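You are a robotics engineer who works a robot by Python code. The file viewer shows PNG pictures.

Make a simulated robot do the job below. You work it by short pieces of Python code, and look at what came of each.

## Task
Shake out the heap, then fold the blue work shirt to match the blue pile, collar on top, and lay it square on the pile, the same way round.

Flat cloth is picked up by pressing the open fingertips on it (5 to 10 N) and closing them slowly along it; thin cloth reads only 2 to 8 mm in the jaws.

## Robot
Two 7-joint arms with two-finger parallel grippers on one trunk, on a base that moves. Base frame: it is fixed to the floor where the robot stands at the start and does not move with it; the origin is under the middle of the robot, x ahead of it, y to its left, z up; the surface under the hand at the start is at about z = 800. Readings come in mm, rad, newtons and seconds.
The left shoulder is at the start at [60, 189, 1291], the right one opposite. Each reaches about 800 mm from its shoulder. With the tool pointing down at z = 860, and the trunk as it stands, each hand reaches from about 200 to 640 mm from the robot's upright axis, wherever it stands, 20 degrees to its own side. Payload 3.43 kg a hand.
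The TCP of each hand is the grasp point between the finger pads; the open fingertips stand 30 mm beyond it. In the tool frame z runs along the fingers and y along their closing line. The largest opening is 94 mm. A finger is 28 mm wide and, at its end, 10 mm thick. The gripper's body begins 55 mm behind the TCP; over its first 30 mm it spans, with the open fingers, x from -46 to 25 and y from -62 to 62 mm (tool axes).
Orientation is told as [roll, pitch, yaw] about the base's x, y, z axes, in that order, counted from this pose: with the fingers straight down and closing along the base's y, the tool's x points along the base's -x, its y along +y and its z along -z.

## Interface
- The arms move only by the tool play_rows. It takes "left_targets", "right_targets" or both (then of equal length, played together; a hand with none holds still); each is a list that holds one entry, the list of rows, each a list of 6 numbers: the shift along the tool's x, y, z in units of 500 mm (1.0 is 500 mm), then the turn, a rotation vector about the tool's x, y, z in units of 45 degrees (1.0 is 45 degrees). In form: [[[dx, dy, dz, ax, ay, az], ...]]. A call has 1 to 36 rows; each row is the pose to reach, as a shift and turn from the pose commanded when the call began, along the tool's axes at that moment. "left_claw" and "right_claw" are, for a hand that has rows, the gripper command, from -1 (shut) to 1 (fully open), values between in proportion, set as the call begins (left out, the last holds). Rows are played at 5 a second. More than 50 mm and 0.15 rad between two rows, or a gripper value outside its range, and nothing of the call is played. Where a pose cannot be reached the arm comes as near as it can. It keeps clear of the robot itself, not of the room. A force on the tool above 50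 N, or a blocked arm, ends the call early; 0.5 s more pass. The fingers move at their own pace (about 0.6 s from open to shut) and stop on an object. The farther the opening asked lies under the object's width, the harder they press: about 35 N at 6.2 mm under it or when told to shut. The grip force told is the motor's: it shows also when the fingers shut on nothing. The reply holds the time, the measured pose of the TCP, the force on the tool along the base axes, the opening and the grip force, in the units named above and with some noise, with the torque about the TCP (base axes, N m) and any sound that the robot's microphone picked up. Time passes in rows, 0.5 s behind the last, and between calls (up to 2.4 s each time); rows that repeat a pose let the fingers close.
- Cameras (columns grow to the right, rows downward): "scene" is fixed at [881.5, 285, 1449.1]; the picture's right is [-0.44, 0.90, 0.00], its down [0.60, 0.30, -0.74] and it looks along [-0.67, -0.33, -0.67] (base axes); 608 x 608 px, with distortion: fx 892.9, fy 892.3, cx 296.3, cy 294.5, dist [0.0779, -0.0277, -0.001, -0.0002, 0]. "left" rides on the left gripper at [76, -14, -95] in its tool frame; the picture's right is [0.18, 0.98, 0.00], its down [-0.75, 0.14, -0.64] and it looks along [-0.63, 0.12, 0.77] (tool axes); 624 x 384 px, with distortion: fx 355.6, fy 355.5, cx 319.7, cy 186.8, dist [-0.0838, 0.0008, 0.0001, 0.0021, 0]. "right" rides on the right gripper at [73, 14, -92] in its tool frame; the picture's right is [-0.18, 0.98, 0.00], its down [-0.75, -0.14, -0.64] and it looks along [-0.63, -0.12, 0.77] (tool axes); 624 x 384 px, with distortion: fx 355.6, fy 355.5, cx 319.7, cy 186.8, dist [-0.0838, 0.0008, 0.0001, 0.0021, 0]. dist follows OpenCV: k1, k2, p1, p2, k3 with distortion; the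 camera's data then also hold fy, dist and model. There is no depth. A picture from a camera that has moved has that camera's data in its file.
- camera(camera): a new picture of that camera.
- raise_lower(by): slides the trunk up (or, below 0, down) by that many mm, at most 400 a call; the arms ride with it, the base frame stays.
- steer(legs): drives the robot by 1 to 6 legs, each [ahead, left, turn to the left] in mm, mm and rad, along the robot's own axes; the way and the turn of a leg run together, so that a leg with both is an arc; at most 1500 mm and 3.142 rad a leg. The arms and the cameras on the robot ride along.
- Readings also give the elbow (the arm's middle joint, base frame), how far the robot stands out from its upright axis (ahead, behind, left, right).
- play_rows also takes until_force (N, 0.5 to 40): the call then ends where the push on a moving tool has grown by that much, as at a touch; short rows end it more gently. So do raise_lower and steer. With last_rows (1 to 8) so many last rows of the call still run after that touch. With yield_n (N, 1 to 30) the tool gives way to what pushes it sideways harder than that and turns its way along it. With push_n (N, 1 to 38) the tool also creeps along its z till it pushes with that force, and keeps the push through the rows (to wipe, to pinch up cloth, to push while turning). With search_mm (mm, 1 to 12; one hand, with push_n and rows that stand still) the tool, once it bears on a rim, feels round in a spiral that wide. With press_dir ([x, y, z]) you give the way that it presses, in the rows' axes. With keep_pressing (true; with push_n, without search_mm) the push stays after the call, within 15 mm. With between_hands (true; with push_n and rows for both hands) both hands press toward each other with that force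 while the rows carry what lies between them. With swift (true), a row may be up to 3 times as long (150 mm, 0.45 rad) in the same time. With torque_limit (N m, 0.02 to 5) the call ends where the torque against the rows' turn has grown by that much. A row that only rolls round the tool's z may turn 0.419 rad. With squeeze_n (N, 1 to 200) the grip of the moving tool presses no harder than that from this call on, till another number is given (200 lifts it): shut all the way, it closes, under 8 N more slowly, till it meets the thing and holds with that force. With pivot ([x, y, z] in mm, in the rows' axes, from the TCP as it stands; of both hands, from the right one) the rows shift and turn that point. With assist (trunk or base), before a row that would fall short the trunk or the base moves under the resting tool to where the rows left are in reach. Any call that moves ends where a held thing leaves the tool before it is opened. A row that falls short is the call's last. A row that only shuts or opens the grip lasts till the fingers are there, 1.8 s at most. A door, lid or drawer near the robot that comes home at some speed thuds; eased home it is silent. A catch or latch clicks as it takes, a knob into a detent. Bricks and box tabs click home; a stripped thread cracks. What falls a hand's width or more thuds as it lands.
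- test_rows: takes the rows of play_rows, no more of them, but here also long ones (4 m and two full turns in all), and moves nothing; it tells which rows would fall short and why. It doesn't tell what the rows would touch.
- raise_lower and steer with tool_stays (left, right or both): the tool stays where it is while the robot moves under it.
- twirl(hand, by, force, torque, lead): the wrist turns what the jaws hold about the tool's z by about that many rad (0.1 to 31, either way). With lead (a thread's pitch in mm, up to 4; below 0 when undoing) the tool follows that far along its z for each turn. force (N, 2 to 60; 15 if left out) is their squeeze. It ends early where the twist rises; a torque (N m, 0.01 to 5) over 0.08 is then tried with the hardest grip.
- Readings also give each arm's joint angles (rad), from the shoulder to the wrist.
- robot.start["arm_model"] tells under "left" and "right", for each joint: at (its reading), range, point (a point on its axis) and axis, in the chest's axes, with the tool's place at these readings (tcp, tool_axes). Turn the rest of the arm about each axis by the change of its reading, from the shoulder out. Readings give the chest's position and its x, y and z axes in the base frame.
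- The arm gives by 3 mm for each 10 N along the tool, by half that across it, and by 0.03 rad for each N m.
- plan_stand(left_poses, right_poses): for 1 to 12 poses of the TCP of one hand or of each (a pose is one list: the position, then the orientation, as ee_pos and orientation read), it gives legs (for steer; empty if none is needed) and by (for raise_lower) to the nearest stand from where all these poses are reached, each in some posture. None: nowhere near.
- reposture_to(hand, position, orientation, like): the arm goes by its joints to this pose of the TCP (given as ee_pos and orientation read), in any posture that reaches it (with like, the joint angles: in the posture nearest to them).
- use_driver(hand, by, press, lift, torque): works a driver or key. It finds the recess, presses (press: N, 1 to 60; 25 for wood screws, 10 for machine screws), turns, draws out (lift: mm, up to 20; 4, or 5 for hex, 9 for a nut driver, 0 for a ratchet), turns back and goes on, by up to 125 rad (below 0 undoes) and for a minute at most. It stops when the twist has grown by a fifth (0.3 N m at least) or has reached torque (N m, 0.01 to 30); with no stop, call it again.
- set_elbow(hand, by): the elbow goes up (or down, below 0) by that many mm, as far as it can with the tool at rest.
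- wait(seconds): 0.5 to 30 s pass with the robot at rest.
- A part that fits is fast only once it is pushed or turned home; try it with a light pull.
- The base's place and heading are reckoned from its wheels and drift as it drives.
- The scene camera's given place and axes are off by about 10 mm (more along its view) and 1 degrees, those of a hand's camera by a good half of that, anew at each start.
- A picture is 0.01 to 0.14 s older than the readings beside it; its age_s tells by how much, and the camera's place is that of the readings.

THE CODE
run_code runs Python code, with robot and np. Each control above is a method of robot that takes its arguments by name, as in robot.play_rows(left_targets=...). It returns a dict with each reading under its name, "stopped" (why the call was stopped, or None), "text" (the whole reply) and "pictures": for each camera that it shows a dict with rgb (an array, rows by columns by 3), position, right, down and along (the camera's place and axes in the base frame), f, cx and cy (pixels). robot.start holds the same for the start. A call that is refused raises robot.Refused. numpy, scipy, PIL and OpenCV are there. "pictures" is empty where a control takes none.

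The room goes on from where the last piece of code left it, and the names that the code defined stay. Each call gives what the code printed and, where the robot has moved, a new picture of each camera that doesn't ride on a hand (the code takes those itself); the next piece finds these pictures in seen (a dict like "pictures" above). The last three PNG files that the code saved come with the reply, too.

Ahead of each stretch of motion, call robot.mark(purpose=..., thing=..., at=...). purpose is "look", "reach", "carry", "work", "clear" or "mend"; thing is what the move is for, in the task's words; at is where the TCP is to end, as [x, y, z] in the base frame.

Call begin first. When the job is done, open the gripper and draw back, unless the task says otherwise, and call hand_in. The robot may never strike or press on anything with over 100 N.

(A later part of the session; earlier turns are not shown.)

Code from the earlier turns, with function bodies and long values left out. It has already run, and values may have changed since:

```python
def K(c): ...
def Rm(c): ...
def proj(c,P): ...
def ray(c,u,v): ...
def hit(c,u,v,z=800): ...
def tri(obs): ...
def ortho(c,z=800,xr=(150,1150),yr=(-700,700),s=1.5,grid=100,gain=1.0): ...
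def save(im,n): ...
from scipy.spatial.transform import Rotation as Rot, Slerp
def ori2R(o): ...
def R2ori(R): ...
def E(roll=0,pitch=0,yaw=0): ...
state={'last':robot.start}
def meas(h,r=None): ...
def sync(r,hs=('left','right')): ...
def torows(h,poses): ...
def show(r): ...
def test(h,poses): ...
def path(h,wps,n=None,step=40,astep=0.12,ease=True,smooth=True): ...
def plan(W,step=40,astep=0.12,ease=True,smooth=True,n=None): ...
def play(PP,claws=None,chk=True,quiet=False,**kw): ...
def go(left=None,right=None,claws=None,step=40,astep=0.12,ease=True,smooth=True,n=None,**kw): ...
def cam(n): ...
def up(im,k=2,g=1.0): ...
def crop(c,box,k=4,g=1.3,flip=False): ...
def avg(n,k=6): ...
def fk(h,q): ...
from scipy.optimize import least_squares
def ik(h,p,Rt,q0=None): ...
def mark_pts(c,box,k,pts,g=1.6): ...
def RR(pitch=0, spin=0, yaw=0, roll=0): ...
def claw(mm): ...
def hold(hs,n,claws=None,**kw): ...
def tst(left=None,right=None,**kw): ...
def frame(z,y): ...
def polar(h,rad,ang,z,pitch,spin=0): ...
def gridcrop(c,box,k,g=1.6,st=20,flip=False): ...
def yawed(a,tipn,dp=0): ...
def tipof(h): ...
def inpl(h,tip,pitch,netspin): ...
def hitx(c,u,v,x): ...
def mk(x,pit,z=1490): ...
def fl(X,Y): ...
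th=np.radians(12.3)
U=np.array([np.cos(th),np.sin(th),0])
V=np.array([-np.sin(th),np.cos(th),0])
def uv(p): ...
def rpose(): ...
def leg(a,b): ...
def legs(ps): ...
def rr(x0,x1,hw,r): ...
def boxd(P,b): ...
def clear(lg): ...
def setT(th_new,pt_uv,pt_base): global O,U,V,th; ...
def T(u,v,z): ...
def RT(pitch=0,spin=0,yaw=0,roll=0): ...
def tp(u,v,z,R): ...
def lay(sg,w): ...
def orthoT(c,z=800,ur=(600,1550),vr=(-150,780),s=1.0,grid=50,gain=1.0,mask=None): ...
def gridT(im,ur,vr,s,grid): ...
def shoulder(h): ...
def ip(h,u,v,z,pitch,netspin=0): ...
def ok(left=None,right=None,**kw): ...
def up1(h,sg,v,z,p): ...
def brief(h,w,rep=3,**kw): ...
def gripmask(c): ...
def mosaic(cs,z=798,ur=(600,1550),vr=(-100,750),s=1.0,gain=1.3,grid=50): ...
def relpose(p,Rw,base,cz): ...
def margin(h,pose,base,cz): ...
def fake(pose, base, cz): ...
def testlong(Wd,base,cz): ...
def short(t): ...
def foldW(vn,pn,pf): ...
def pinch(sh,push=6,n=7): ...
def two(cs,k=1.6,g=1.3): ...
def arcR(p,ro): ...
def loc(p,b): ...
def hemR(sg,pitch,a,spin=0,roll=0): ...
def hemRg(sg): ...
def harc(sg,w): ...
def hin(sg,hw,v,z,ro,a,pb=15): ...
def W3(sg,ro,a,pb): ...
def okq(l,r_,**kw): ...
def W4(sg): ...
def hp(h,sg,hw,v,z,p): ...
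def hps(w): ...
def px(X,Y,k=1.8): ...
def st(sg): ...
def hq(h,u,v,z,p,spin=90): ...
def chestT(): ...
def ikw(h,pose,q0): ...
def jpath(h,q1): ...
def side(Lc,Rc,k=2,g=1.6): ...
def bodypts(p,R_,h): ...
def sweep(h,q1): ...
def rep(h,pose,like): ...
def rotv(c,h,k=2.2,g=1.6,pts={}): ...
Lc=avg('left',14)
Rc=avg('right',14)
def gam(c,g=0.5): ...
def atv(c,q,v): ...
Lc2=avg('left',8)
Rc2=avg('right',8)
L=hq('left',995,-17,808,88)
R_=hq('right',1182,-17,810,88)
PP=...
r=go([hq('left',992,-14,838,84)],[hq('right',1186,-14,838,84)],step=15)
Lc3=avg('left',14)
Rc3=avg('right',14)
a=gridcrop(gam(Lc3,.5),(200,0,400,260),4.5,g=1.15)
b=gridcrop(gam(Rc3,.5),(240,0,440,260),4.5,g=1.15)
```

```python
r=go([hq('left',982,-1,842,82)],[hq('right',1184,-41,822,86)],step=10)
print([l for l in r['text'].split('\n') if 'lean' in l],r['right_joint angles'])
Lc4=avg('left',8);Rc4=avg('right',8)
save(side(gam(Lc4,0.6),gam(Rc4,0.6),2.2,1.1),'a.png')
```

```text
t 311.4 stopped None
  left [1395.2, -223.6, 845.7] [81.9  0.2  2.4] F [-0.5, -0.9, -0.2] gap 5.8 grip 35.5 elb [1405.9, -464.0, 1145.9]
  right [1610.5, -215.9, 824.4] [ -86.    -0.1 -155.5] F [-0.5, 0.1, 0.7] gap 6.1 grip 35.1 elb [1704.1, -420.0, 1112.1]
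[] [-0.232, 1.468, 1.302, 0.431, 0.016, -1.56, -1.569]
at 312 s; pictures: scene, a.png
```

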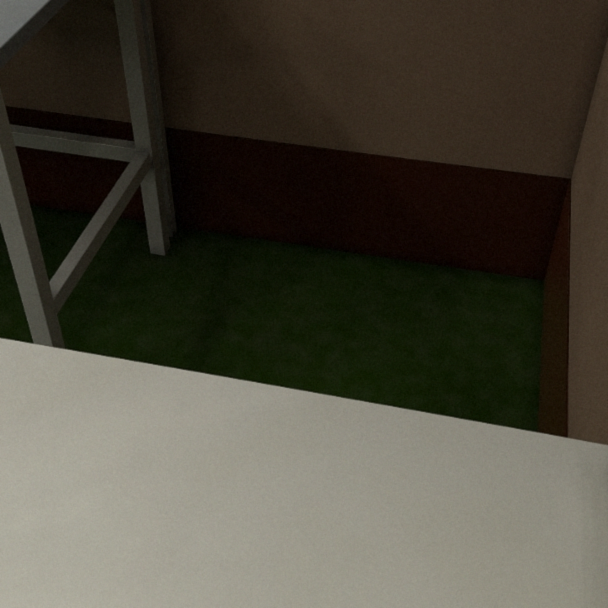

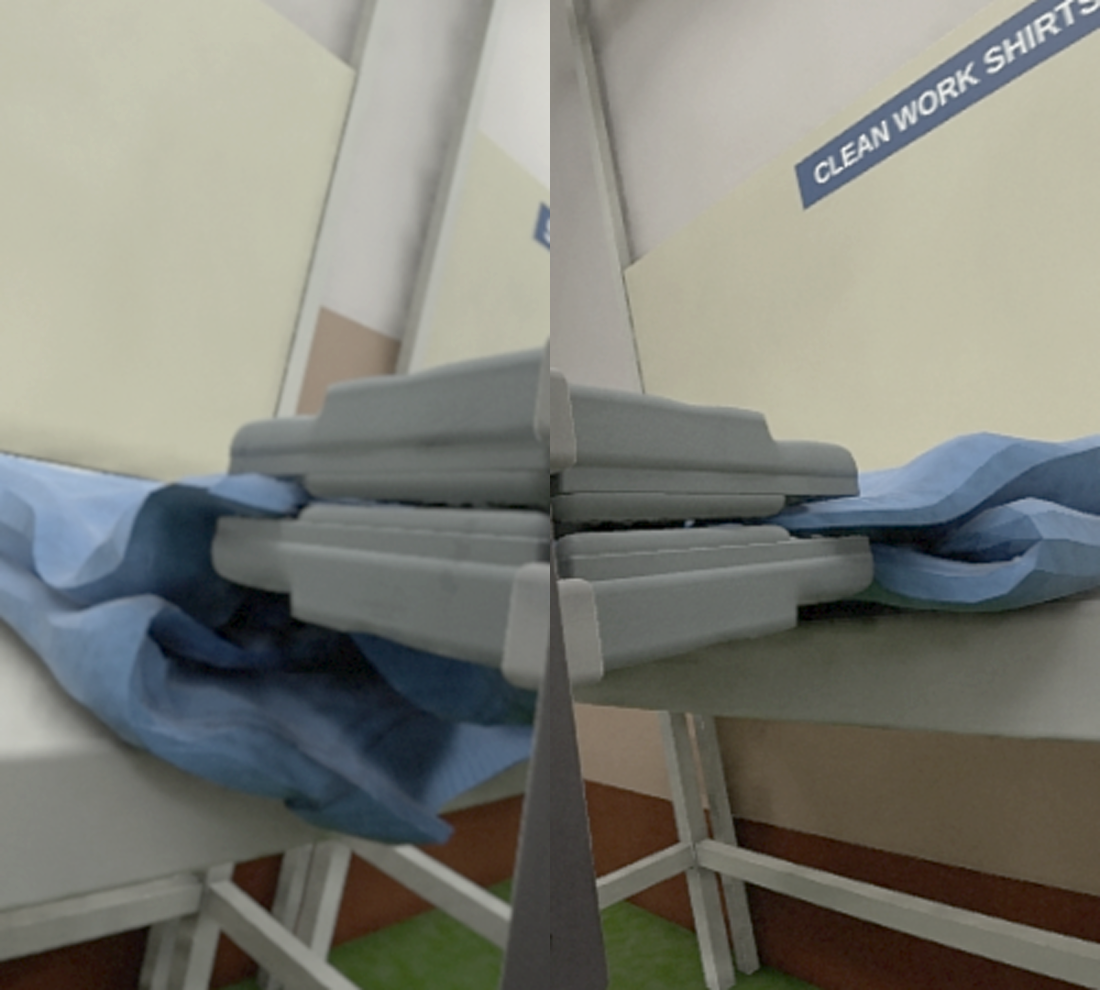

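```python
def sL(x,y,k=2.2): return (90+449.5-y/k, x/k-.5)
def sR(x,y,k=2.2): return (90+y/k-.5, 249.5-(x-250*k)/k)
print(uv(tri([(Lc3,*sL(388,767)),(Lc4,*sL(452,835))])[0]))
for n,c,q,zs in(('tip3',Lc3,sL(388,767),(780,788,795)),('tip4',Lc4,sL(452,835),(780,788,795)),('kink3',Lc3,sL(220,750),(785,790,795)),('kink4',Lc4,sL(290,805),(785,790,795)),('corner4',Lc4,sL(150,745),(796,800)),('flap4',Lc4,sL(255,665),(808,815)),('neck4',Lc4,sL(440,795),(790,798))):
    print(n,[uv(hit(c,*q,z)).round() for z in zs])
for q in(sL(10,760),sL(100,755),sL(500,800),sL(10,903),sL(230,866)): print('edge',uv(hit(Lc4,*q,799)).round(),uv(hit(Lc4,*q,767)).round())
print(uv(np.array(Lc4['position'])))
save(np.ascontiguousarray(np.rot90(gridcrop(gam(avg('left',14),.5),(120,0,340,260),4.2,g=1.15),1)),'a.png')
```

```text
[985. -50. 798.]
tip3 [array([1034.,  -15.,  780.]), array([1014.,  -30.,  788.]), array([997., -43., 795.])]
tip4 [array([1018.,  -27.,  780.]), array([1002.,  -38.,  788.]), array([988., -46., 795.])]
kink3 [array([993.,  -6., 785.]), array([983., -17., 790.]), array([973., -28., 795.])]
kink4 [array([986., -13., 785.]), array([978., -21., 790.]), array([970., -29., 795.])]
corner4 [array([959.,  -5., 796.]), array([953., -13., 800.])]
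flap4 [array([981.,  -1., 808.]), array([963., -21., 815.])]
neck4 [array([1010.,  -28.,  790.]), array([992., -40., 798.])]
edge [933. -12. 799.] [965.  55. 767.]
edge [945. -13. 799.] [986.  53. 767.]
edge [1000.  -47.  799.] [1078.   -3.  767.]
edge [920. -43. 799.] [944.   3. 767.]
edge [945. -45. 799.] [986.  -1. 767.]
[ 885. -111.  846.]
at 312 s; pictures: a.png
```

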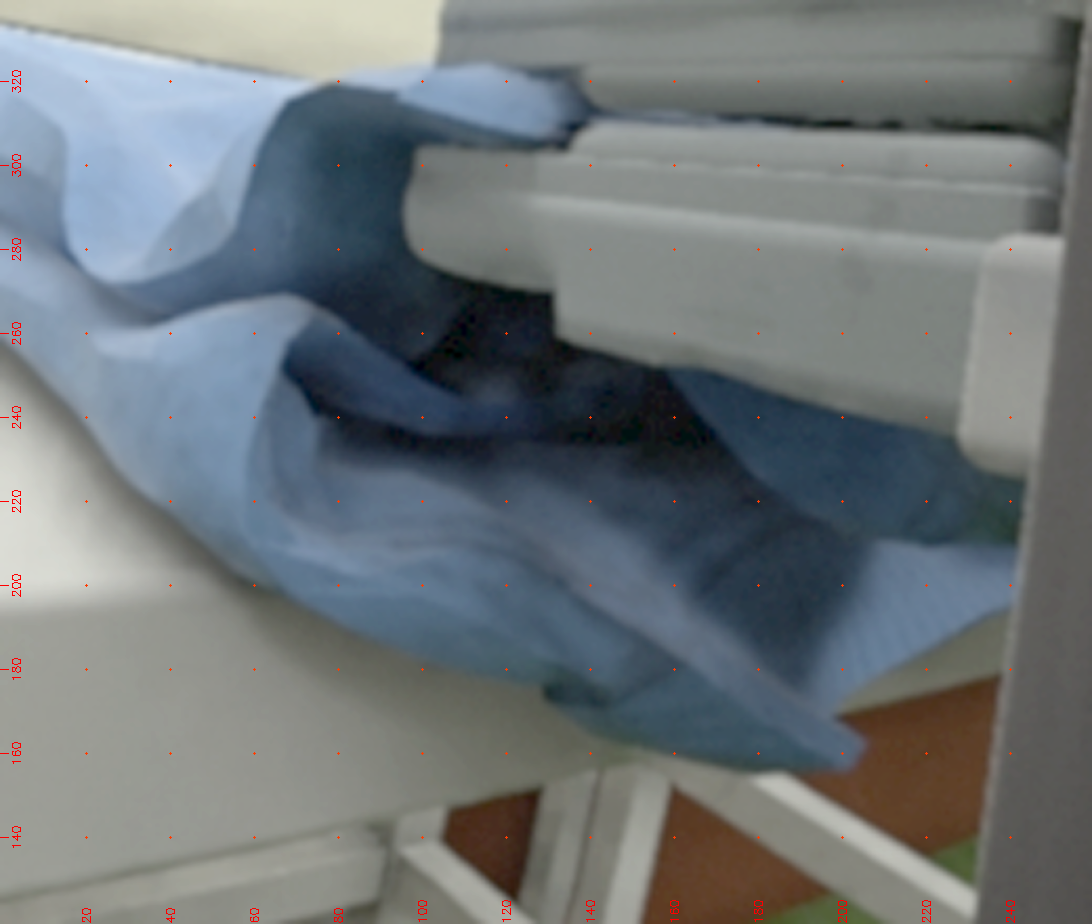

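```python
robot.mark(purpose='reach',thing='folded blue work shirt, shoulders and hem together',at=[float(x) for x in hq('left',994,-11,800,88)[0]])
r=go([hq('left',982,-14,838,84)],[hq('right',1184,-42,816,87)],step=15,ease=False,quiet=True)
Lw=[hq('left',980,-30,838,85),hq('left',982,-62,822,86),hq('left',990,-66,792,86),hq('left',994,-40,786,88),hq('left',994,-11,788,88)]
Rw=[hq('right',1184,-44,808,87),hq('right',1184,-52,796,87),hq('right',1183,-52,786,87),hq('right',1182,-36,785,88),hq('right',1182,-14,787,88)]
for h,w in(('left',Lw),('right',Rw)): print([round(ikw(h,p,state['last'][h+'_joint angles'])[0][5],2) for p in w])
r=go(Lw,Rw,claws={'left':1,'right':1},step=16)
print([l for l in r['text'].split('\n') if 'lean' in l],r['right_joint angles'])
Lc5=avg('left',8);Rc5=avg('right',8)
save(side(gam(Lc5,0.6),gam(Rc5,0.6),2.2,1.1),'a.png')
```

```text
[np.float64(-1.54), np.float64(-1.62), np.float64(-1.6), np.float64(-1.55), np.float64(-1.48)]
[np.float64(-1.57), np.float64(-1.57), np.float64(-1.56), np.float64(-1.53), np.float64(-1.48)]
t 315.3 stopped None
  left [1407.6, -230.8, 788.9] [88.1  0.1  0.7] F [-0.5, -0.5, -0.3] gap 93.8 grip 0.1 elb [1411.1, -486.1, 1065.1]
  right [1603.4, -189.5, 787.8] [ -87.8   -0.1 -155.5] F [0.2, -0.3, 1.0] gap 93.5 grip 0.0 elb [1709.1, -422.9, 1065.0]
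[] [-0.211, 1.761, 1.026, 0.297, -0.003, -1.477, -1.569]
at 315 s; pictures: scene, a.png
```

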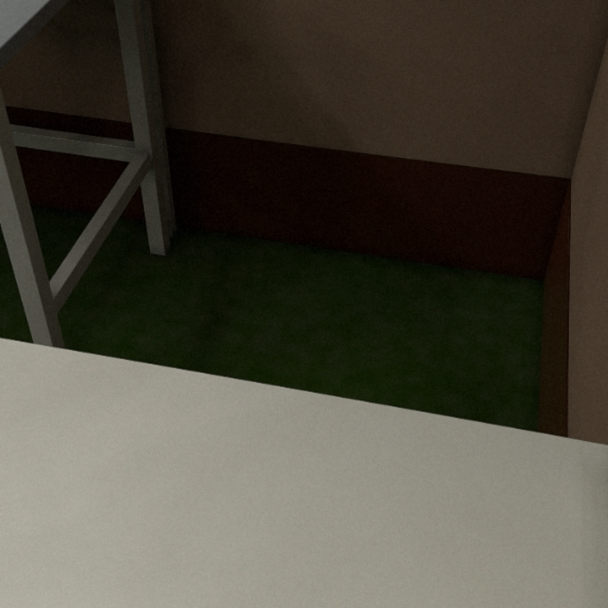

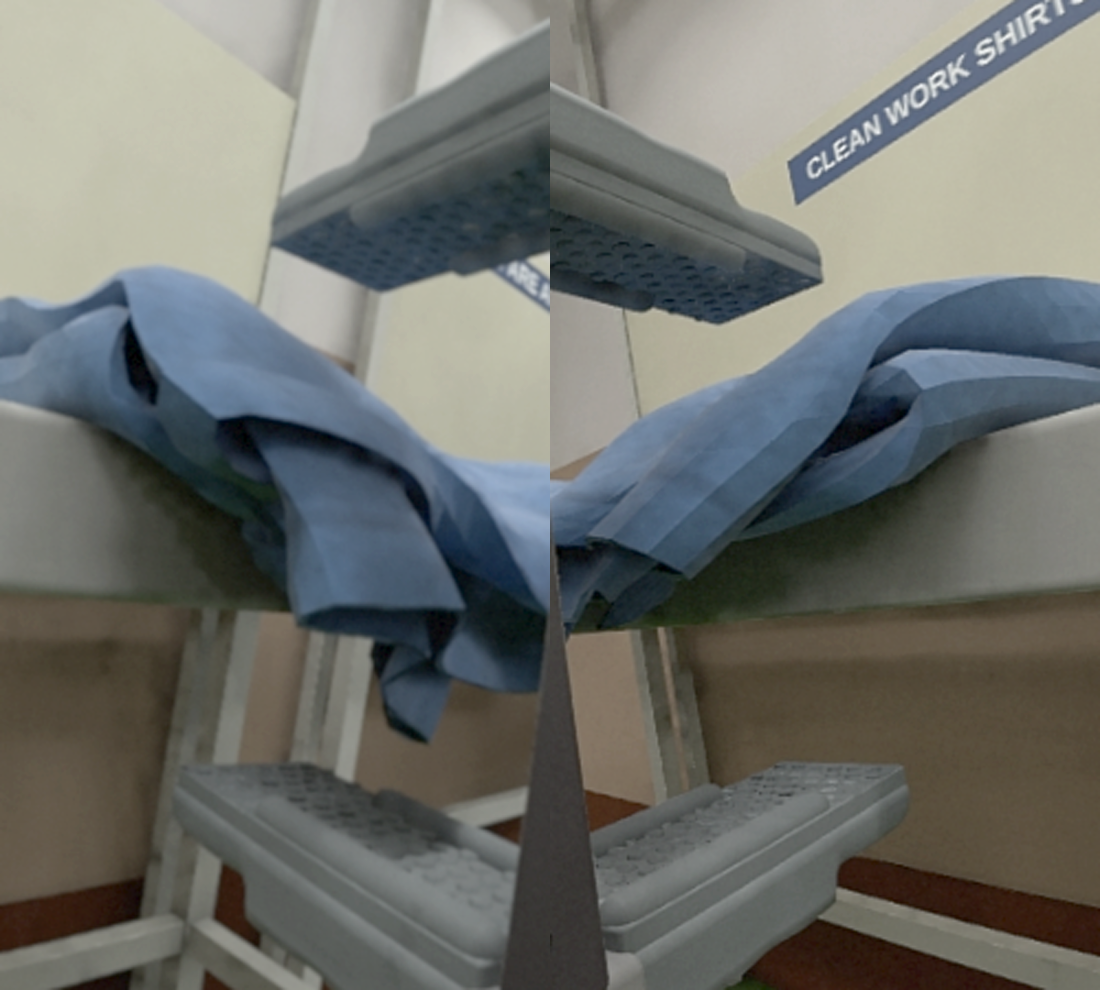

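```python
def fitline(obs):
    # line parallel to U : find (v,z)
    def f(x):
        o=[]
        for c,q in obs:
            d=ray(c,*q); p=uv(np.array(c['position'])); dv,dz=d@V,d[2]
            o.append(((x[0]-p[1])*dz-(x[1]-p[2])*dv)/np.hypot(dv,dz))
        return o
    s=least_squares(f,[-3,767]); return s.x,np.round(s.fun,1)
print('L low',fitline([(Lc4,sL(10,903)),(Lc4,sL(230,866)),(Lc5,sL(10,594)),(Lc5,sL(250,609)),(Lc3,sL(10,857)),(Lc3,sL(300,806)),(Lc2,(253,10)),(Lc2,(250,100))]))
print('R low',fitline([(Rc4,sR(1090,740)),(Rc4,sR(660,708)),(Rc5,sR(1090,591)),(Rc5,sR(650,628)),(Rc3,sR(1090,866)),(Rc3,sR(600,771)),(Rc2,(399,10)),(Rc2,(398,150))]))
for h,c,q,f in(('left',Lc5,(180,768),sL),('right',Rc5,(906,767),sR)):
    p,R_=meas(h,state['last'])
    for sy in(-1,1):
        P=p+R_@np.array([14,sy*47,30.]); print(h,uv(P).round(),proj(c,P)[0])
    print(f(*q), f(272,246) if h=='left' else f(822,281))
a=gridcrop(gam(avg('left',14),.5),(180,0,400,260),4.2,g=1.15); b=gridcrop(gam(avg('right',14),.5),(240,0,460,260),4.2,g=1.15)
save(np.ascontiguousarray(np.rot90(a,1)),'a.png'); save(np.ascontiguousarray(np.rot90(b,-1)),'b.png')
```

```text
L low (array([  6.6 , 763.09]), array([ 1. , -1.1, -0.2,  0.1,  0.7, -0.5, -0.1,  0.1]))
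R low (array([ 13.62, 765.34]), array([-0.8,  1.4, -0.7,  0.5, -1.1,  0.9, -0.7,  0.5]))
left [980.  -9. 741.] [199.84  86.9 ]
left [980.  -6. 835.] [437.81 126.53]
(190.40909090909093, 81.31818181818181) (427.6818181818182, 123.13636363636363)
right [1195.   -8.  834.] [198.03 122.84]
right [1195.  -12.  740.] [440.46  81.25]
(438.1363636363636, 87.68181818181819) (217.22727272727272, 125.86363636363637)
at 315 s; pictures: a.png, b.png
```

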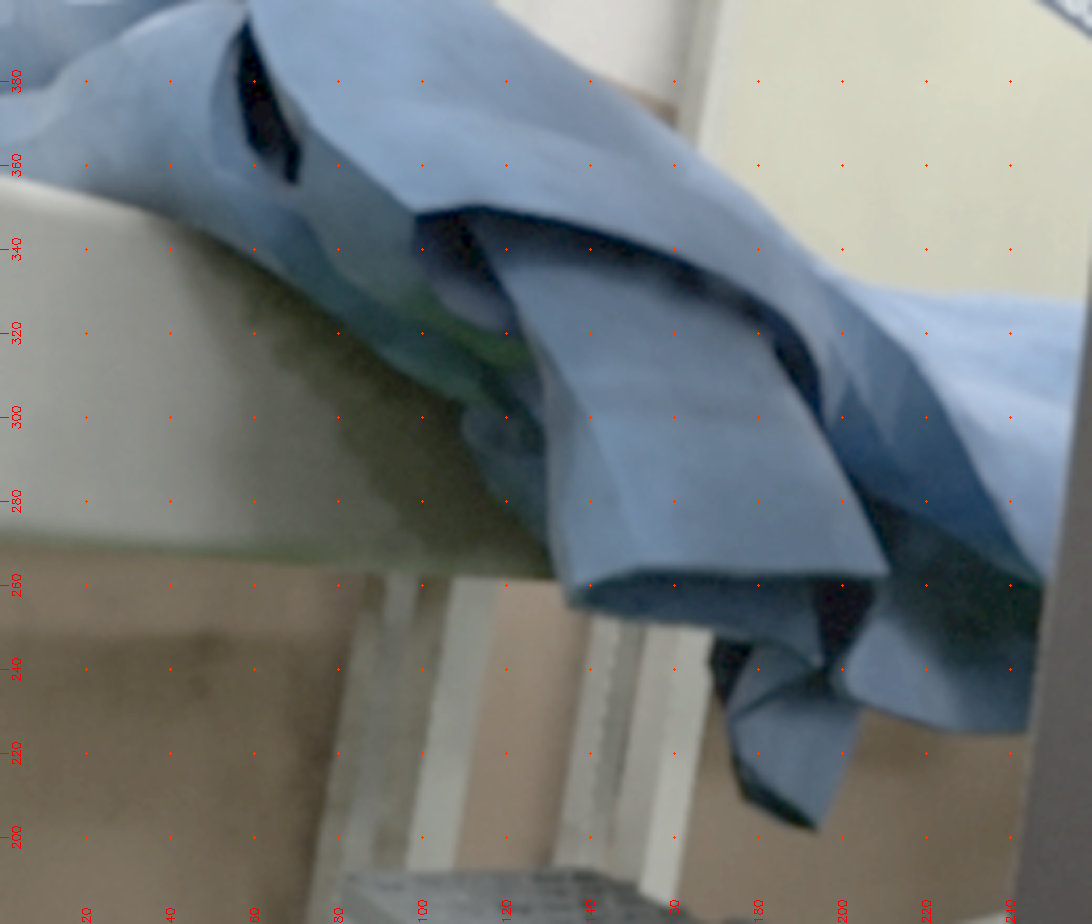

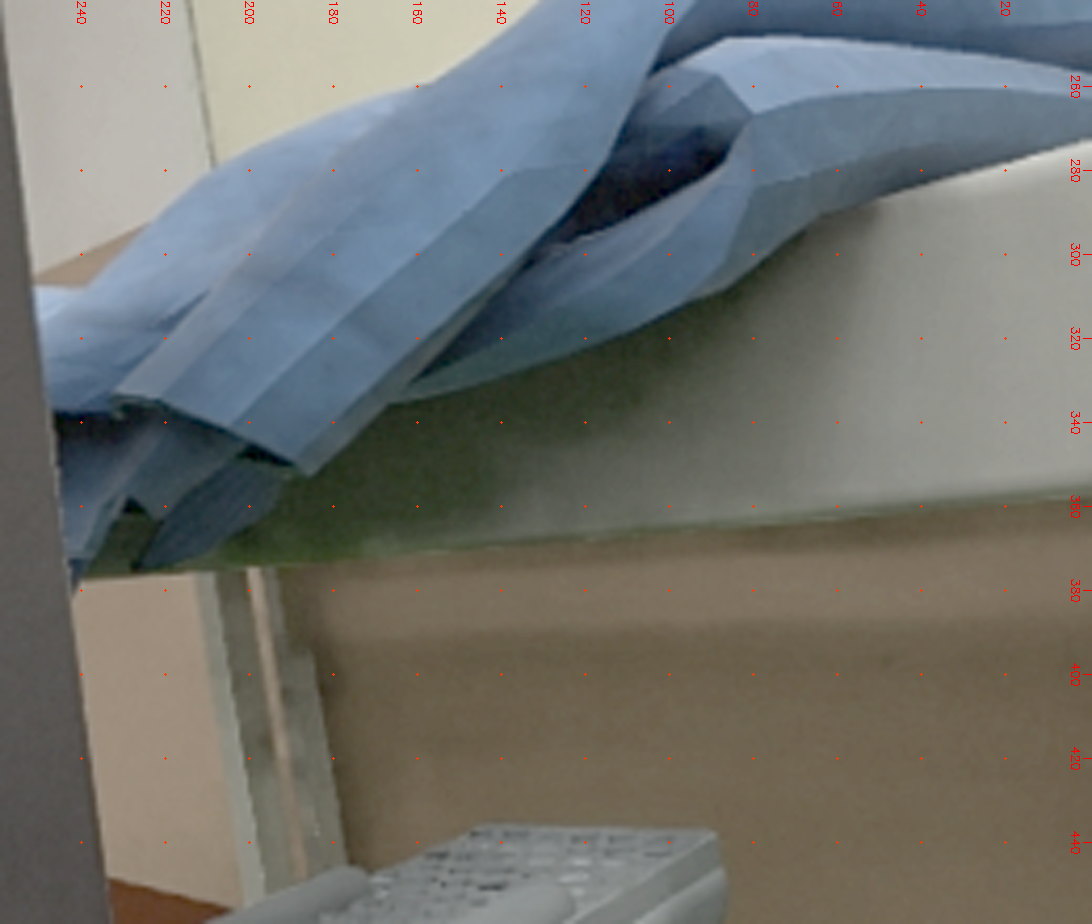

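```python
r=go([hq('left',995,-4,789,88),hq('left',995,-4,800,88),hq('left',995,-4,812,88)],[hq('right',1182,-13,789,88),hq('right',1182,-13,800,88),hq('right',1182,-13,812,88)],claws={'left':claw(70),'right':claw(70)},step=6,until_force=4,ease=False)
print([l for l in r['text'].split('\n') if 'lean' in l],uv(tipof('left')),uv(tipof('right')))
Lc6=avg('left',8);Rc6=avg('right',8)
save(side(gam(Lc6,0.55),gam(Rc6,0.55),2.2,1.1),'a.png')
```

```text
t 317.1 stopped None
  left [1407.4, -224.1, 812.1] [88.   0.1  0.7] F [-0.3, -0.4, -0.3] gap 70.0 grip 0.0 elb [1410.9, -475.9, 1089.0]
  right [1602.8, -189.5, 813.3] [ -88.2   -0.2 -155.5] F [-0.2, -0.2, 0.6] gap 70.4 grip 0.1 elb [1706.1, -416.1, 1090.0]
[] [995.  -4. 812.] [1182.  -13.  812.]
at 317 s; pictures: scene, a.png
```

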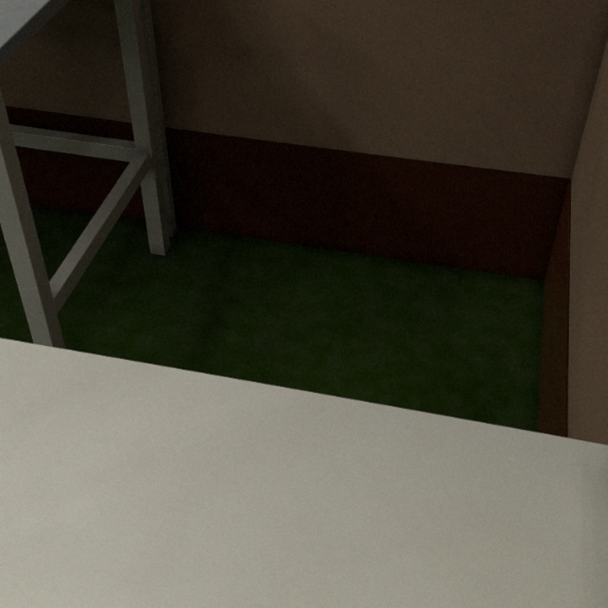

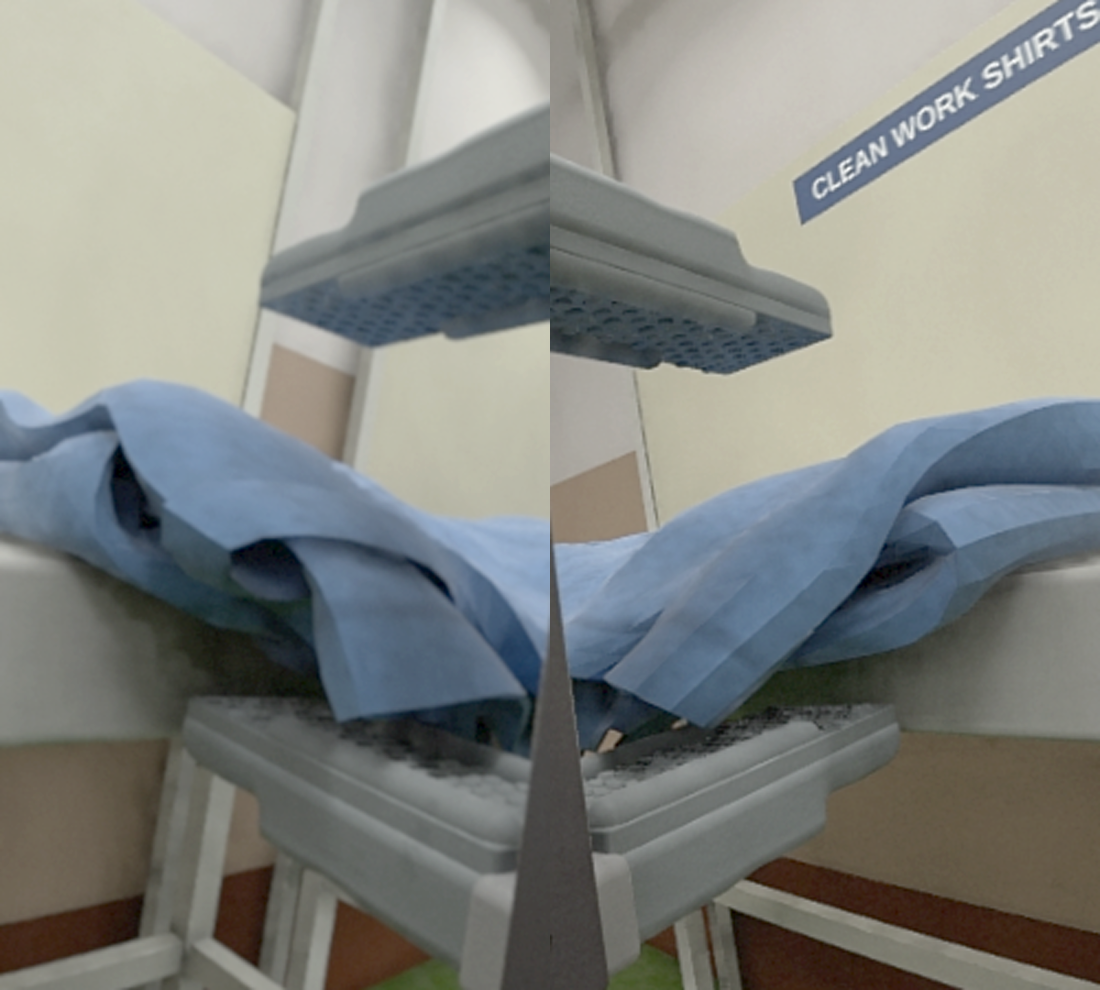

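```python
L=hq('left',995,-4,815,88);R_=hq('right',1182,-13,815,88)
r=play({'left':[L]*6,'right':[R_]*6},{'left':-1,'right':-1},squeeze_n=34)
robot.mark(purpose='carry',thing='folded blue work shirt',at=[float(x) for x in T(520,450,870)])
r=go([hq('left',995,4,865,78)],[hq('right',1182,-5,865,78)],step=20)
print([l for l in r['text'].split('\n') if 'lean' in l])
Lc7=avg('left',8);Rc7=avg('right',8)
save(side(gam(Lc7,0.55),gam(Rc7,0.55),2.2,1.1),'a.png')
```

```text
t 318.5 stopped None
  left [1407.5, -224.2, 815.1] [87.9  0.1  0.7] F [-0.3, -0.8, -0.3] gap 8.8 grip 35.0 elb [1411.0, -475.0, 1093.0]
  right [1603.1, -188.9, 816.1] [ -88.    -0.2 -155.5] F [-0.4, -0.3, 0.7] gap 8.2 grip 34.9 elb [1704.8, -415.1, 1093.1]
t 320.1 stopped None
  left [1405.1, -216.1, 870.5] [77.9  0.   0.7] F [-0.3, -0.3, -0.2] gap 8.8 grip 34.8 elb [1409.0, -457.0, 1184.1]
  right [1601.0, -180.8, 870.8] [ -78.2    0.  -156. ] F [0.1, -0.1, 0.0] gap 8.2 grip 34.5 elb [1697.9, -400.1, 1183.9]
[]
at 320 s; pictures: scene, a.png
```

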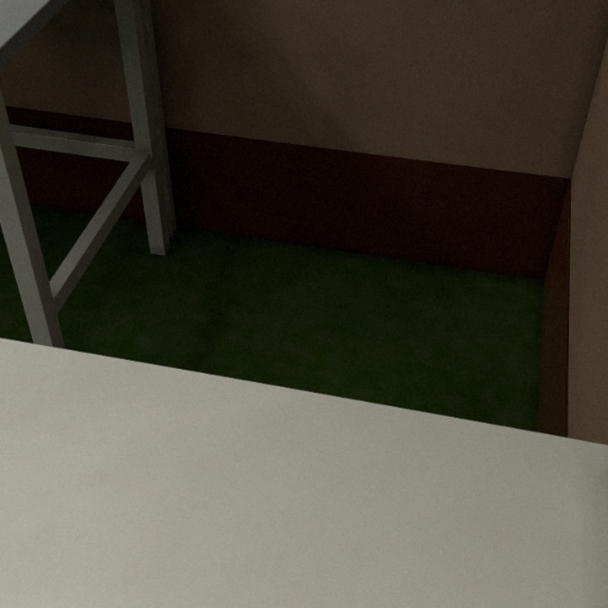

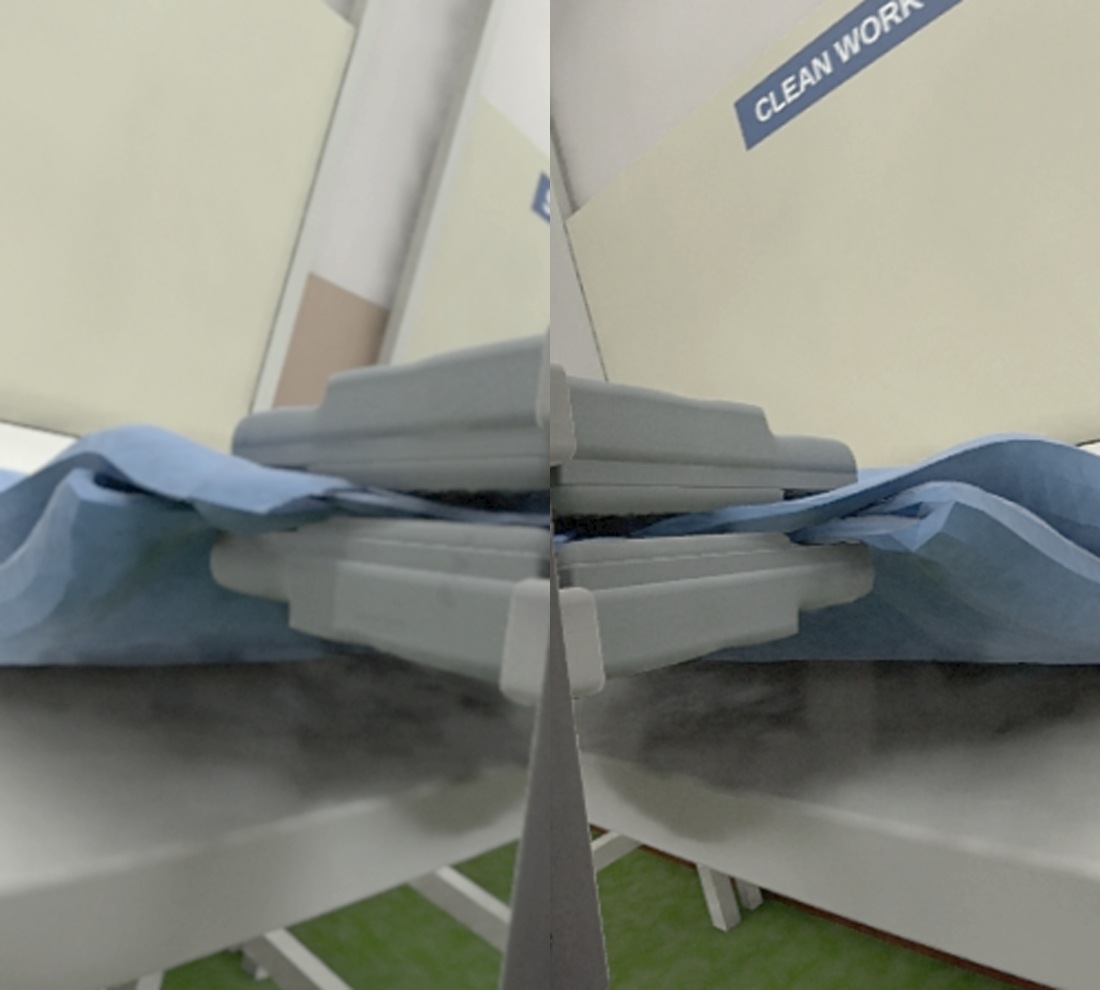

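```python
def shb(h,base):
    a=np.radians(base[2])+th; p=T(base[0],base[1],0); s=189 if h=='left' else -189
    return p+np.array([60*np.cos(a)-s*np.sin(a),60*np.sin(a)+s*np.cos(a),0])
def hv(h,u,v,z,p,base=None,skew=0):
    S=shoulder(h) if base is None else shb(h,base)
    P=T(u,v,z); d=P-S; a=np.degrees(np.arctan2(d[1],d[0])); da=a-(np.degrees(th)+90+skew)
    sp=(-90 if h=='left' else 90)-np.degrees(np.arctan(np.tan(np.radians(da))*np.cos(np.radians(p))))
    Rn=RR(p,sp,a); return (P-30*Rn[:,2],Rn)
print([np.round(hv(h,u,300,900,p,(520,-100,90))[1][:,1]@U,3) for h,u in(('left',426),('right',614)) for p in(0,40,80)])
def ikb(h,pose,base,cz,q0):
    a=np.radians(base[2])+th; A=Rot.from_euler('z',a).as_matrix(); c=T(base[0],base[1],cz)
    return ik(h,A.T@(pose[0]-c),A.T@pose[1],np.array(q0,float))
for bv,cz in((-100,1415),(-80,1380),(-120,1380),(-130,1340),(-100,1340)):
    base=(520,bv,90); q=[-0.3,0.3,1.4,1.6,0,-0.3,-1.57]; print(bv,cz)
    for v,z,p in((140,1175,0),(140,1145,0),(220,1075,0),(300,990,0),(380,915,0),(440,868,0),(440,868,-12),(500,868,10)):
        q,e=ikb('left',hv('left',426,v,z,p,base),base,cz,q); print('  ',v,z,p,q,round(e,1))
```

```text
[np.float64(-0.0), np.float64(0.0), np.float64(0.0), np.float64(-0.0), np.float64(0.0), np.float64(-0.0)]
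-100 1415
   140 1175 0 [-0.48 -0.14  0.89  2.17  0.    0.23 -1.1 ] 0.0
   140 1145 0 [-0.48 -0.06  0.97  2.11  0.01  0.12 -1.1 ] 0.0
   220 1075 0 [-0.35  0.33  0.97  1.73  0.01  0.11 -1.23] 0.0
   300 990 0 [-0.27  0.8   0.81  1.35  0.    0.18 -1.3 ] 0.0
   380 915 0 [-0.22  1.28  0.55  0.92  0.    0.39 -1.35] 0.0
   440 868 0 [-0.19  1.82  0.12  0.49  0.    0.71 -1.38] 0.0
   440 868 -12 [-0.19  2.05 -0.22  0.48  0.    0.94 -1.38] 24.8
   500 868 10 [-0.17  2.13 -0.22  0.34  0.    0.7  -1.4 ] 4.5
-80 1380
   140 1175 0 [-0.53 -0.22  0.73  2.32  0.    0.31 -1.05] 0.0
   140 1145 0 [-0.53 -0.15  0.83  2.28  0.01  0.19 -1.05] 0.0
   220 1075 0 [-0.37  0.23  0.88  1.92  0.01  0.12 -1.21] 0.0
   300 990 0 [-0.29  0.68  0.79  1.53  0.    0.15 -1.29] 0.0
   380 915 0 [-0.23  1.11  0.59  1.12  0.    0.32 -1.34] 0.0
   440 868 0 [-0.2   1.5   0.34  0.76  0.    0.54 -1.37] 0.0
   440 868 -12 [-0.2   1.91 -0.22  0.69  0.    0.94 -1.37] 5.4
   500 868 10 [-0.18  1.78 -0.17  0.95  0.    0.41 -1.4 ] 0.0
-120 1380
   140 1175 0 [-0.44 -0.19  0.8   2.15  0.    0.39 -1.14] 0.0
   140 1145 0 [-0.44 -0.12  0.88  2.11  0.    0.28 -1.14] 0.0
   220 1075 0 [-0.32  0.28  0.87  1.77  0.    0.22 -1.25] 0.0
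   300 990 0 [-0.26  0.74  0.75  1.38  0.    0.27 -1.32] 0.0
   380 915 0 [-0.21  1.22  0.51  0.95  0.    0.46 -1.36] 0.0
   440 868 0 [-0.19  1.75  0.11  0.51  0.    0.77 -1.39] 0.0
   440 868 -12 [-0.19  1.95 -0.22  0.57  0.    0.94 -1.39] 26.9
   500 868 10 [-0.17  2.06 -0.22  0.34  0.    0.76 -1.41] 4.1
-130 1340
   140 1175 0 [-0.42 -0.23  0.67  2.16  0.    0.54 -1.15] 0.0
   140 1145 0 [-0.42 -0.17  0.74  2.14  0.    0.43 -1.15] 0.0
   220 1075 0 [-0.31  0.21  0.78  1.82  0.    0.34 -1.26] 0.0
   300 990 0 [-0.25  0.65  0.7   1.44  0.    0.35 -1.32] 0.0
   380 915 0 [-0.21  1.12  0.5   1.02  0.    0.51 -1.37] 0.0
   440 868 0 [-0.18  1.59  0.18  0.61  0.    0.77 -1.39] 0.0
   440 868 -12 [-0.18  1.82 -0.22  0.7   0.    0.94 -1.39] 25.1
   500 868 10 [-0.16  1.9  -0.24  0.57  0.    0.73 -1.41] 0.0
-100 1340
   140 1175 0 [-0.48 -0.23  0.57  2.32  0.    0.48 -1.09] 0.0
   140 1145 0 [-0.48 -0.16  0.65  2.3   0.    0.35 -1.09] 0.0
   220 1075 0 [-0.35  0.22  0.7   1.99  0.    0.24 -1.23] 0.0
   300 990 0 [-0.27  0.64  0.65  1.61  0.    0.24 -1.3 ] 0.0
   380 915 0 [-0.22  1.06  0.49  1.2   0.    0.39 -1.35] 0.0
   440 868 0 [-0.19  1.43  0.27  0.84  0.    0.6  -1.38] 0.0
   440 868 -12 [-0.19  1.79 -0.22  0.79  0.    0.94 -1.38] 9.6
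   500 868 10 [-0.17  1.7  -0.17  0.96  0.    0.48 -1.4 ] 0.0
at 320 s; pictures: none, as the robot has not moved
```

```python
HW=94.5
def pair(uc,w,base=None,dl=(0,0,0),dr=(0,0,0),skew=0):
    return ([hv('left',uc-HW+dl[0],v+dl[1],z+dl[2],p,base,skew) for v,z,p in w],[hv('right',uc+HW+dr[0],v+dr[1],z+dr[2],p,base,skew) for v,z,p in w])
rp=rpose(); print(rp[:2],np.degrees(rp[2]))
lift=[(10,1030,68),(15,1090,55),(0,1140,45),(-60,1170,36),(-140,1178,24),(-220,1178,10),(-295,1178,-4)]
base0=(rp[0],rp[1],np.degrees(rp[2]))
l,r_=pair(1088.5,lift)
print(testlong({'left':l,'right':r_},base0,1360))
for bv,cz in((-95,1360),(-80,1360)):
    base=(520,bv,90)
    l,r_=pair(520,[(135,1178,-4),(140,1145,-6),(220,1075,-8),(300,990,-8),(380,915,-8),(440,868,-8),(490,868,4)],base)
    print(bv,testlong({'left':l,'right':r_},base,cz))
```

```text
[1087.57 -528.83] 89.54378331279962
left hand would fall short: row 1, 6, 7 (row 1: the arm would meet the robot's body; short by 415.0 mm and 0.873 rad; no clear posture reaches the last pose from here; it does with the base -212.0 mm ahead and -212.0 to the left
right hand would fall short: row 1, 2, 3, 4, 5, 6, 7 (row 1: the arm would meet the other arm; short by 436.0 mm and 0.96 rad; no clear posture reaches the last pose from here; it does with the base -71.0 mm ahead and 71.0 to the left
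-95 left hand would fall short: row 1, 2, 3, 4, 5, 6, 7 (row 1: the arm would meet the robot's body; short by 334.0 mm and 1.082 rad; no clear posture reaches the last pose from here
right hand would fall short: row 1, 2, 3, 4, 5, 6, 7 (row 1: the arm would meet the robot's body; short by 502.0 mm and 1.676 rad; another posture of the arm reaches the last pose
-80 left hand would fall short: row 1, 2, 3, 4, 5, 6, 7 (row 1: the arm would meet the robot's body; short by 331.0 mm and 1.082 rad; no clear posture reaches the last pose from here
right hand would fall short: row 1, 2, 3, 4, 5, 6, 7 (row 1: the arm would meet the robot's body; short by 500.0 mm and 1.676 rad; another posture of the arm reaches the last pose
at 320 s; pictures: scene
```

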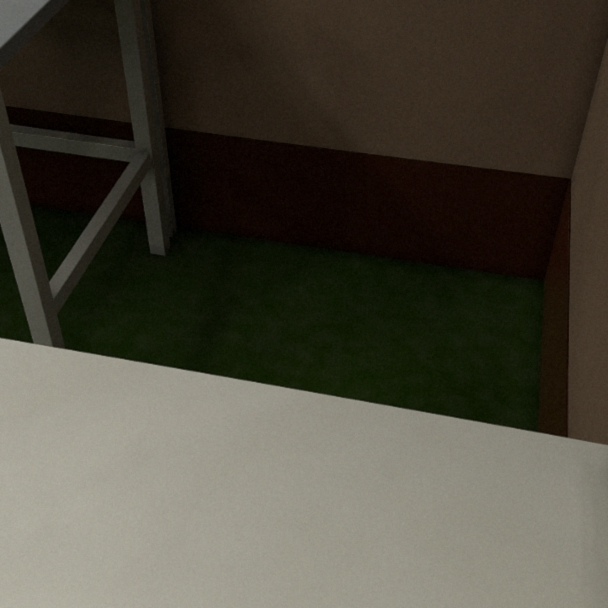

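```python
def bxy(b):
    p=T(b[0],b[1],0); return (p[0],p[1],np.radians(b[2])+th)
print(bxy(base0),state['last']['robot x, y, heading'])
l,r_=pair(1088.5,lift)
print(testlong({'left':l,'right':r_},bxy(base0),1360))
for bv,cz in((-95,1360),(-80,1360)):
    base=(520,bv,90)
    l,r_=pair(520,[(135,1178,-4),(140,1145,-6),(220,1075,-8),(300,990,-8),(380,915,-8),(440,868,-8),(490,868,4)],base)
    print(bv,testlong({'left':l,'right':r_},bxy(base),cz))
```

```text
(np.float64(1611.0), np.float64(-686.2), np.float64(1.7810000000000001)) [1611.0, -686.2, 1.781]
left hand would fall short: row 1, 2, 3, 4, 5, 6, 7 (row 1: the arm is stretched; short by 109.0 mm and 0.035 rad; the last pose is in reach with the trunk moved by 100.0 mm
right hand would fall short: row 1, 2, 3, 4, 5, 6, 7 (row 1: the arm is stretched; short by 193.0 mm and 0.07 rad; no clear posture reaches the last pose from here; it does with the base 0.0 mm ahead and 300.0 to the left
-95 left hand would fall short: row 1, 2, 3, 4, 5, 6, 7 (row 1: joint 5 at its end (1 is at the shoulder); short by 108.0 mm and 0.314 rad; no clear posture reaches the last pose from here; it does with the base 450.0 mm ahead and 0.0 to the left
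right hand would fall short: row 1, 2, 3, 4, 5, 6, 7 (row 1: joint 7 at its end (1 is at the shoulder); short by 208.0 mm and 0.611 rad; no clear posture reaches the last pose from here; it does with the base 318.0 mm ahead and 318.0 to the left and the trunk moved by -150.0
-80 left hand would fall short: row 1, 2, 3, 4, 5, 6, 7 (row 1: joint 5 at its end (1 is at the shoulder); short by 104.0 mm and 0.314 rad; no clear posture reaches the last pose from here; it does with the base 450.0 mm ahead and 0.0 to the left
right hand would fall short: row 1, 2, 3, 4, 5, 6, 7 (row 1: joint 7 at its end (1 is at the shoulder); short by 204.0 mm and 0.611 rad; no clear posture reaches the last pose from here; it does with the base 318.0 mm ahead and 318.0 to the left and the trunk moved by -150.0
at 320 s; pictures: scene
```

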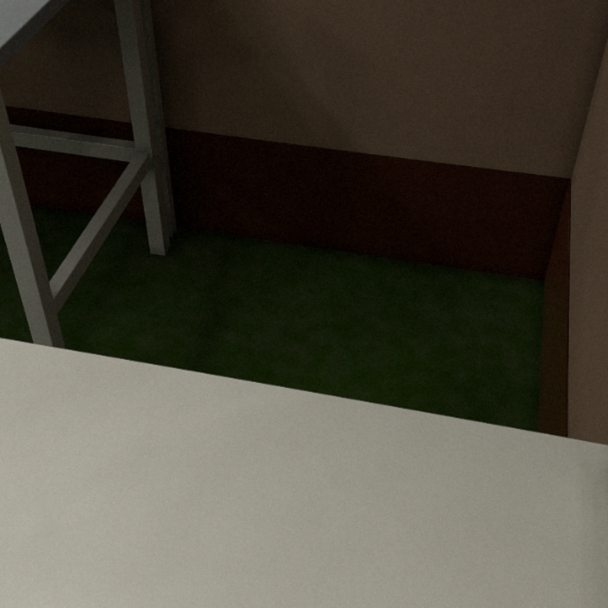

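```python
bt=lambda b:(b[0],b[1],b[2]-90)
l0,r0=pair(1088.5,lift)
print(testlong({'left':l0,'right':r0},bt(base0),1360))
for bv,cz in((-95,1360),(-80,1360)):
    base=(520,bv,90)
    w=[(bv+529+v,z,p) for v,z,p in lift]+[(140,1145,-6),(220,1075,-8),(300,990,-8),(380,915,-8),(440,868,-8),(490,868,4)]
    l,r_=pair(520,w,base)
    print(bv,testlong({'left':l,'right':r_},bt(base),cz))
```

```text
every row is in reach
-95 every row is in reach
-80 every row is in reach
at 320 s; pictures: scene
```

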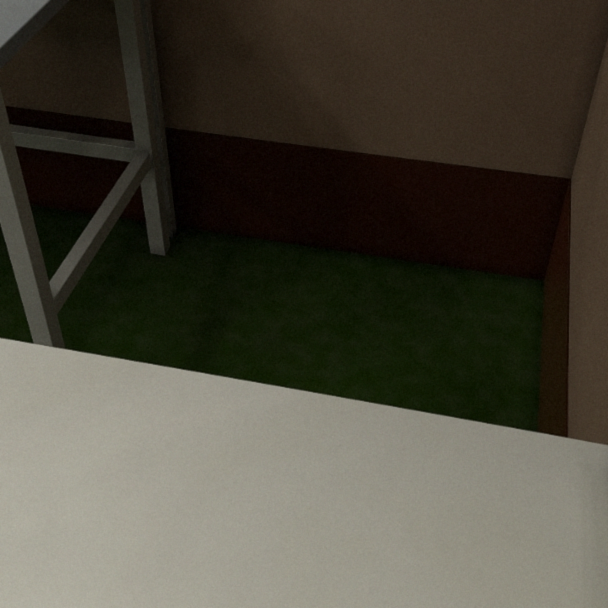

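```python
r=robot.raise_lower(by=105); sync(r); show(r); print(r['chest position'])
HW=94
l,r_=pair(1088.5,[(12,1030,64),(20,1095,50),(10,1150,40),(-30,1175,34)],dr=(0,-2,-6))
r=go(l,r_,step=26,astep=0.08)
print([x for x in r['text'].split('\n') if 'lean' in x],r['left_joint angles'],r['chest position'])
Lc8=avg('left',6);Rc8=avg('right',6)
save(np.vstack([up(Lc8['rgb'],1.5,1.3),up(Rc8['rgb'],1.5,1.3)]),'a.png')
```

```text
t 322.1 stopped None
  left [1405.4, -215.8, 975.5] [77.9  0.   0.7] F [-0.4, -0.4, -0.4] gap 8.8 grip 35.1 elb [1409.1, -459.8, 1289.0]
  right [1601.4, -180.9, 976.0] [ -78.1    0.  -156. ] F [-0.2, -0.1, 0.1] gap 8.2 grip 34.6 elb [1698.8, -399.8, 1289.1]
[1610.1, -681.9, 1353.6]
t 325.6 stopped None
  left [1412.4, -236.5, 1200.1] [33.7 -5.6  8.7] F [-0.5, -0.2, -0.7] gap 8.8 grip 34.8 elb [1413.9, -525.1, 1583.1]
  right [1602.2, -196.2, 1193.9] [ -33.8   -5.5 -163.6] F [0.2, -0.8, -0.4] gap 8.2 grip 34.8 elb [1720.9, -454.1, 1580.2]
[] [-0.215, -0.035, 0.944, 1.682, 0.119, -0.047, -1.508] [1610.2, -682.3, 1353.7]
at 327 s; pictures: scene, a.png
```

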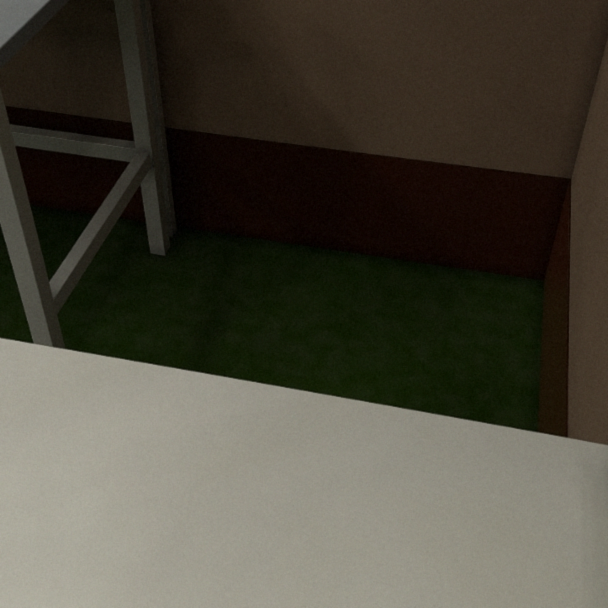

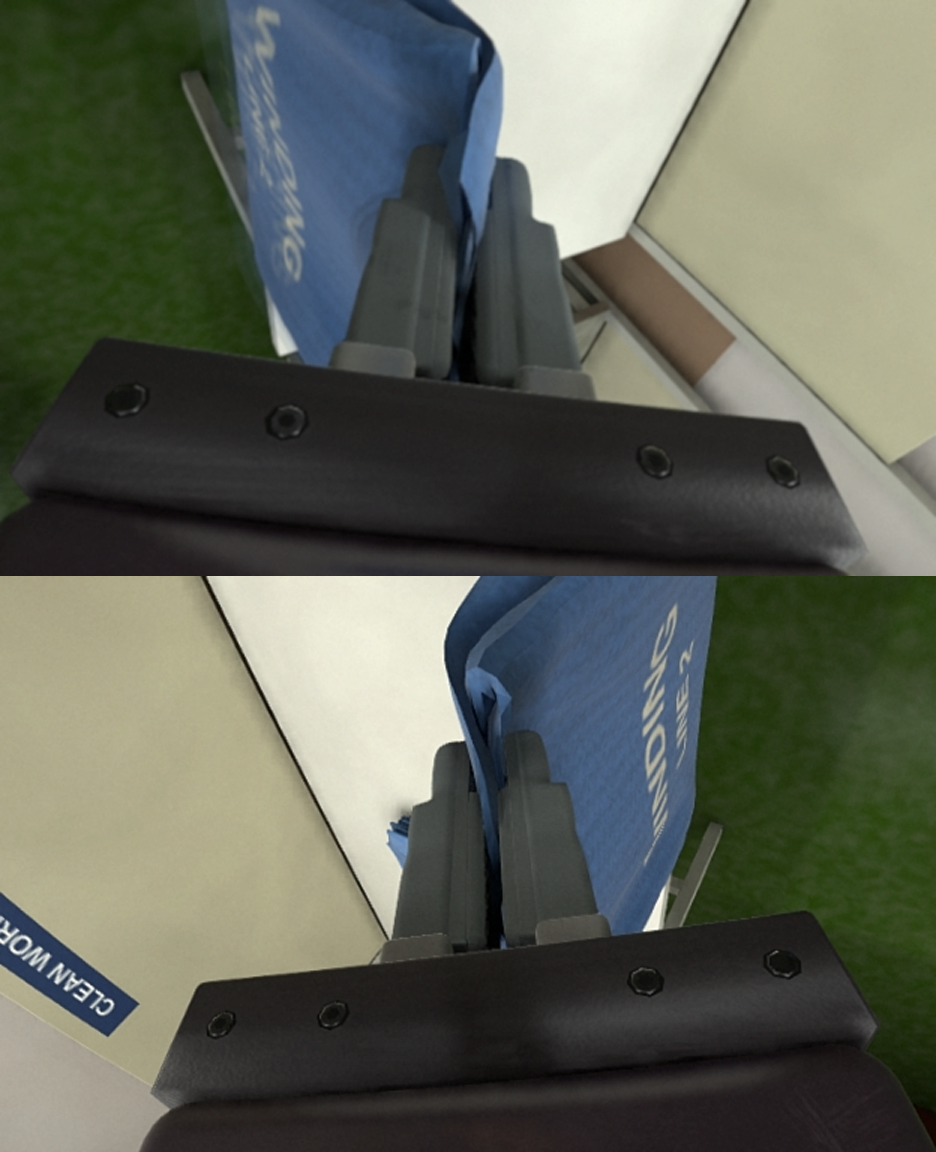

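```python
Lc8=avg('left',6);Rc8=avg('right',6); T8=(tipof('left').copy(),tipof('right').copy())
l,r_=pair(1088.5,[(-90,1178,27),(-160,1180,17),(-230,1180,6),(-295,1180,-5)],dr=(0,-2,-6))
r=go(l,r_,step=24,astep=0.07)
print([x for x in r['text'].split('\n') if 'lean' in x],r['left_joint angles'],r['right_joint angles'],r['chest position'])
Lc9=avg('left',6);Rc9=avg('right',6)
save(np.vstack([up(Lc8['rgb'][:260],1.5,1.3),up(Rc8['rgb'][:260],1.5,1.3)]),'b.png')
save(np.vstack([up(Lc9['rgb'],1.5,1.3),up(Rc9['rgb'],1.5,1.3)]),'a.png')
```

```text
t 331.4 stopped None
  left [1471.9, -475.7, 1209.1] [-4.4  2.2 12.6] F [0.0, 0.0, -1.2] gap 8.8 grip 35.1 elb [1437.1, -589.0, 1651.0]
  right [1651.4, -437.2, 1203.6] [   4.3    2.6 -167.2] F [-0.3, -0.1, -0.7] gap 8.2 grip 34.9 elb [1744.9, -543.9, 1630.0]
[] [-0.508, -0.056, 0.424, 2.381, 0.009, 0.48, -1.063] [-0.515, -0.321, 0.822, 2.143, -0.005, 0.585, -1.061] [1610.6, -684.0, 1355.8]
at 332 s; pictures: scene, b.png, a.png
```

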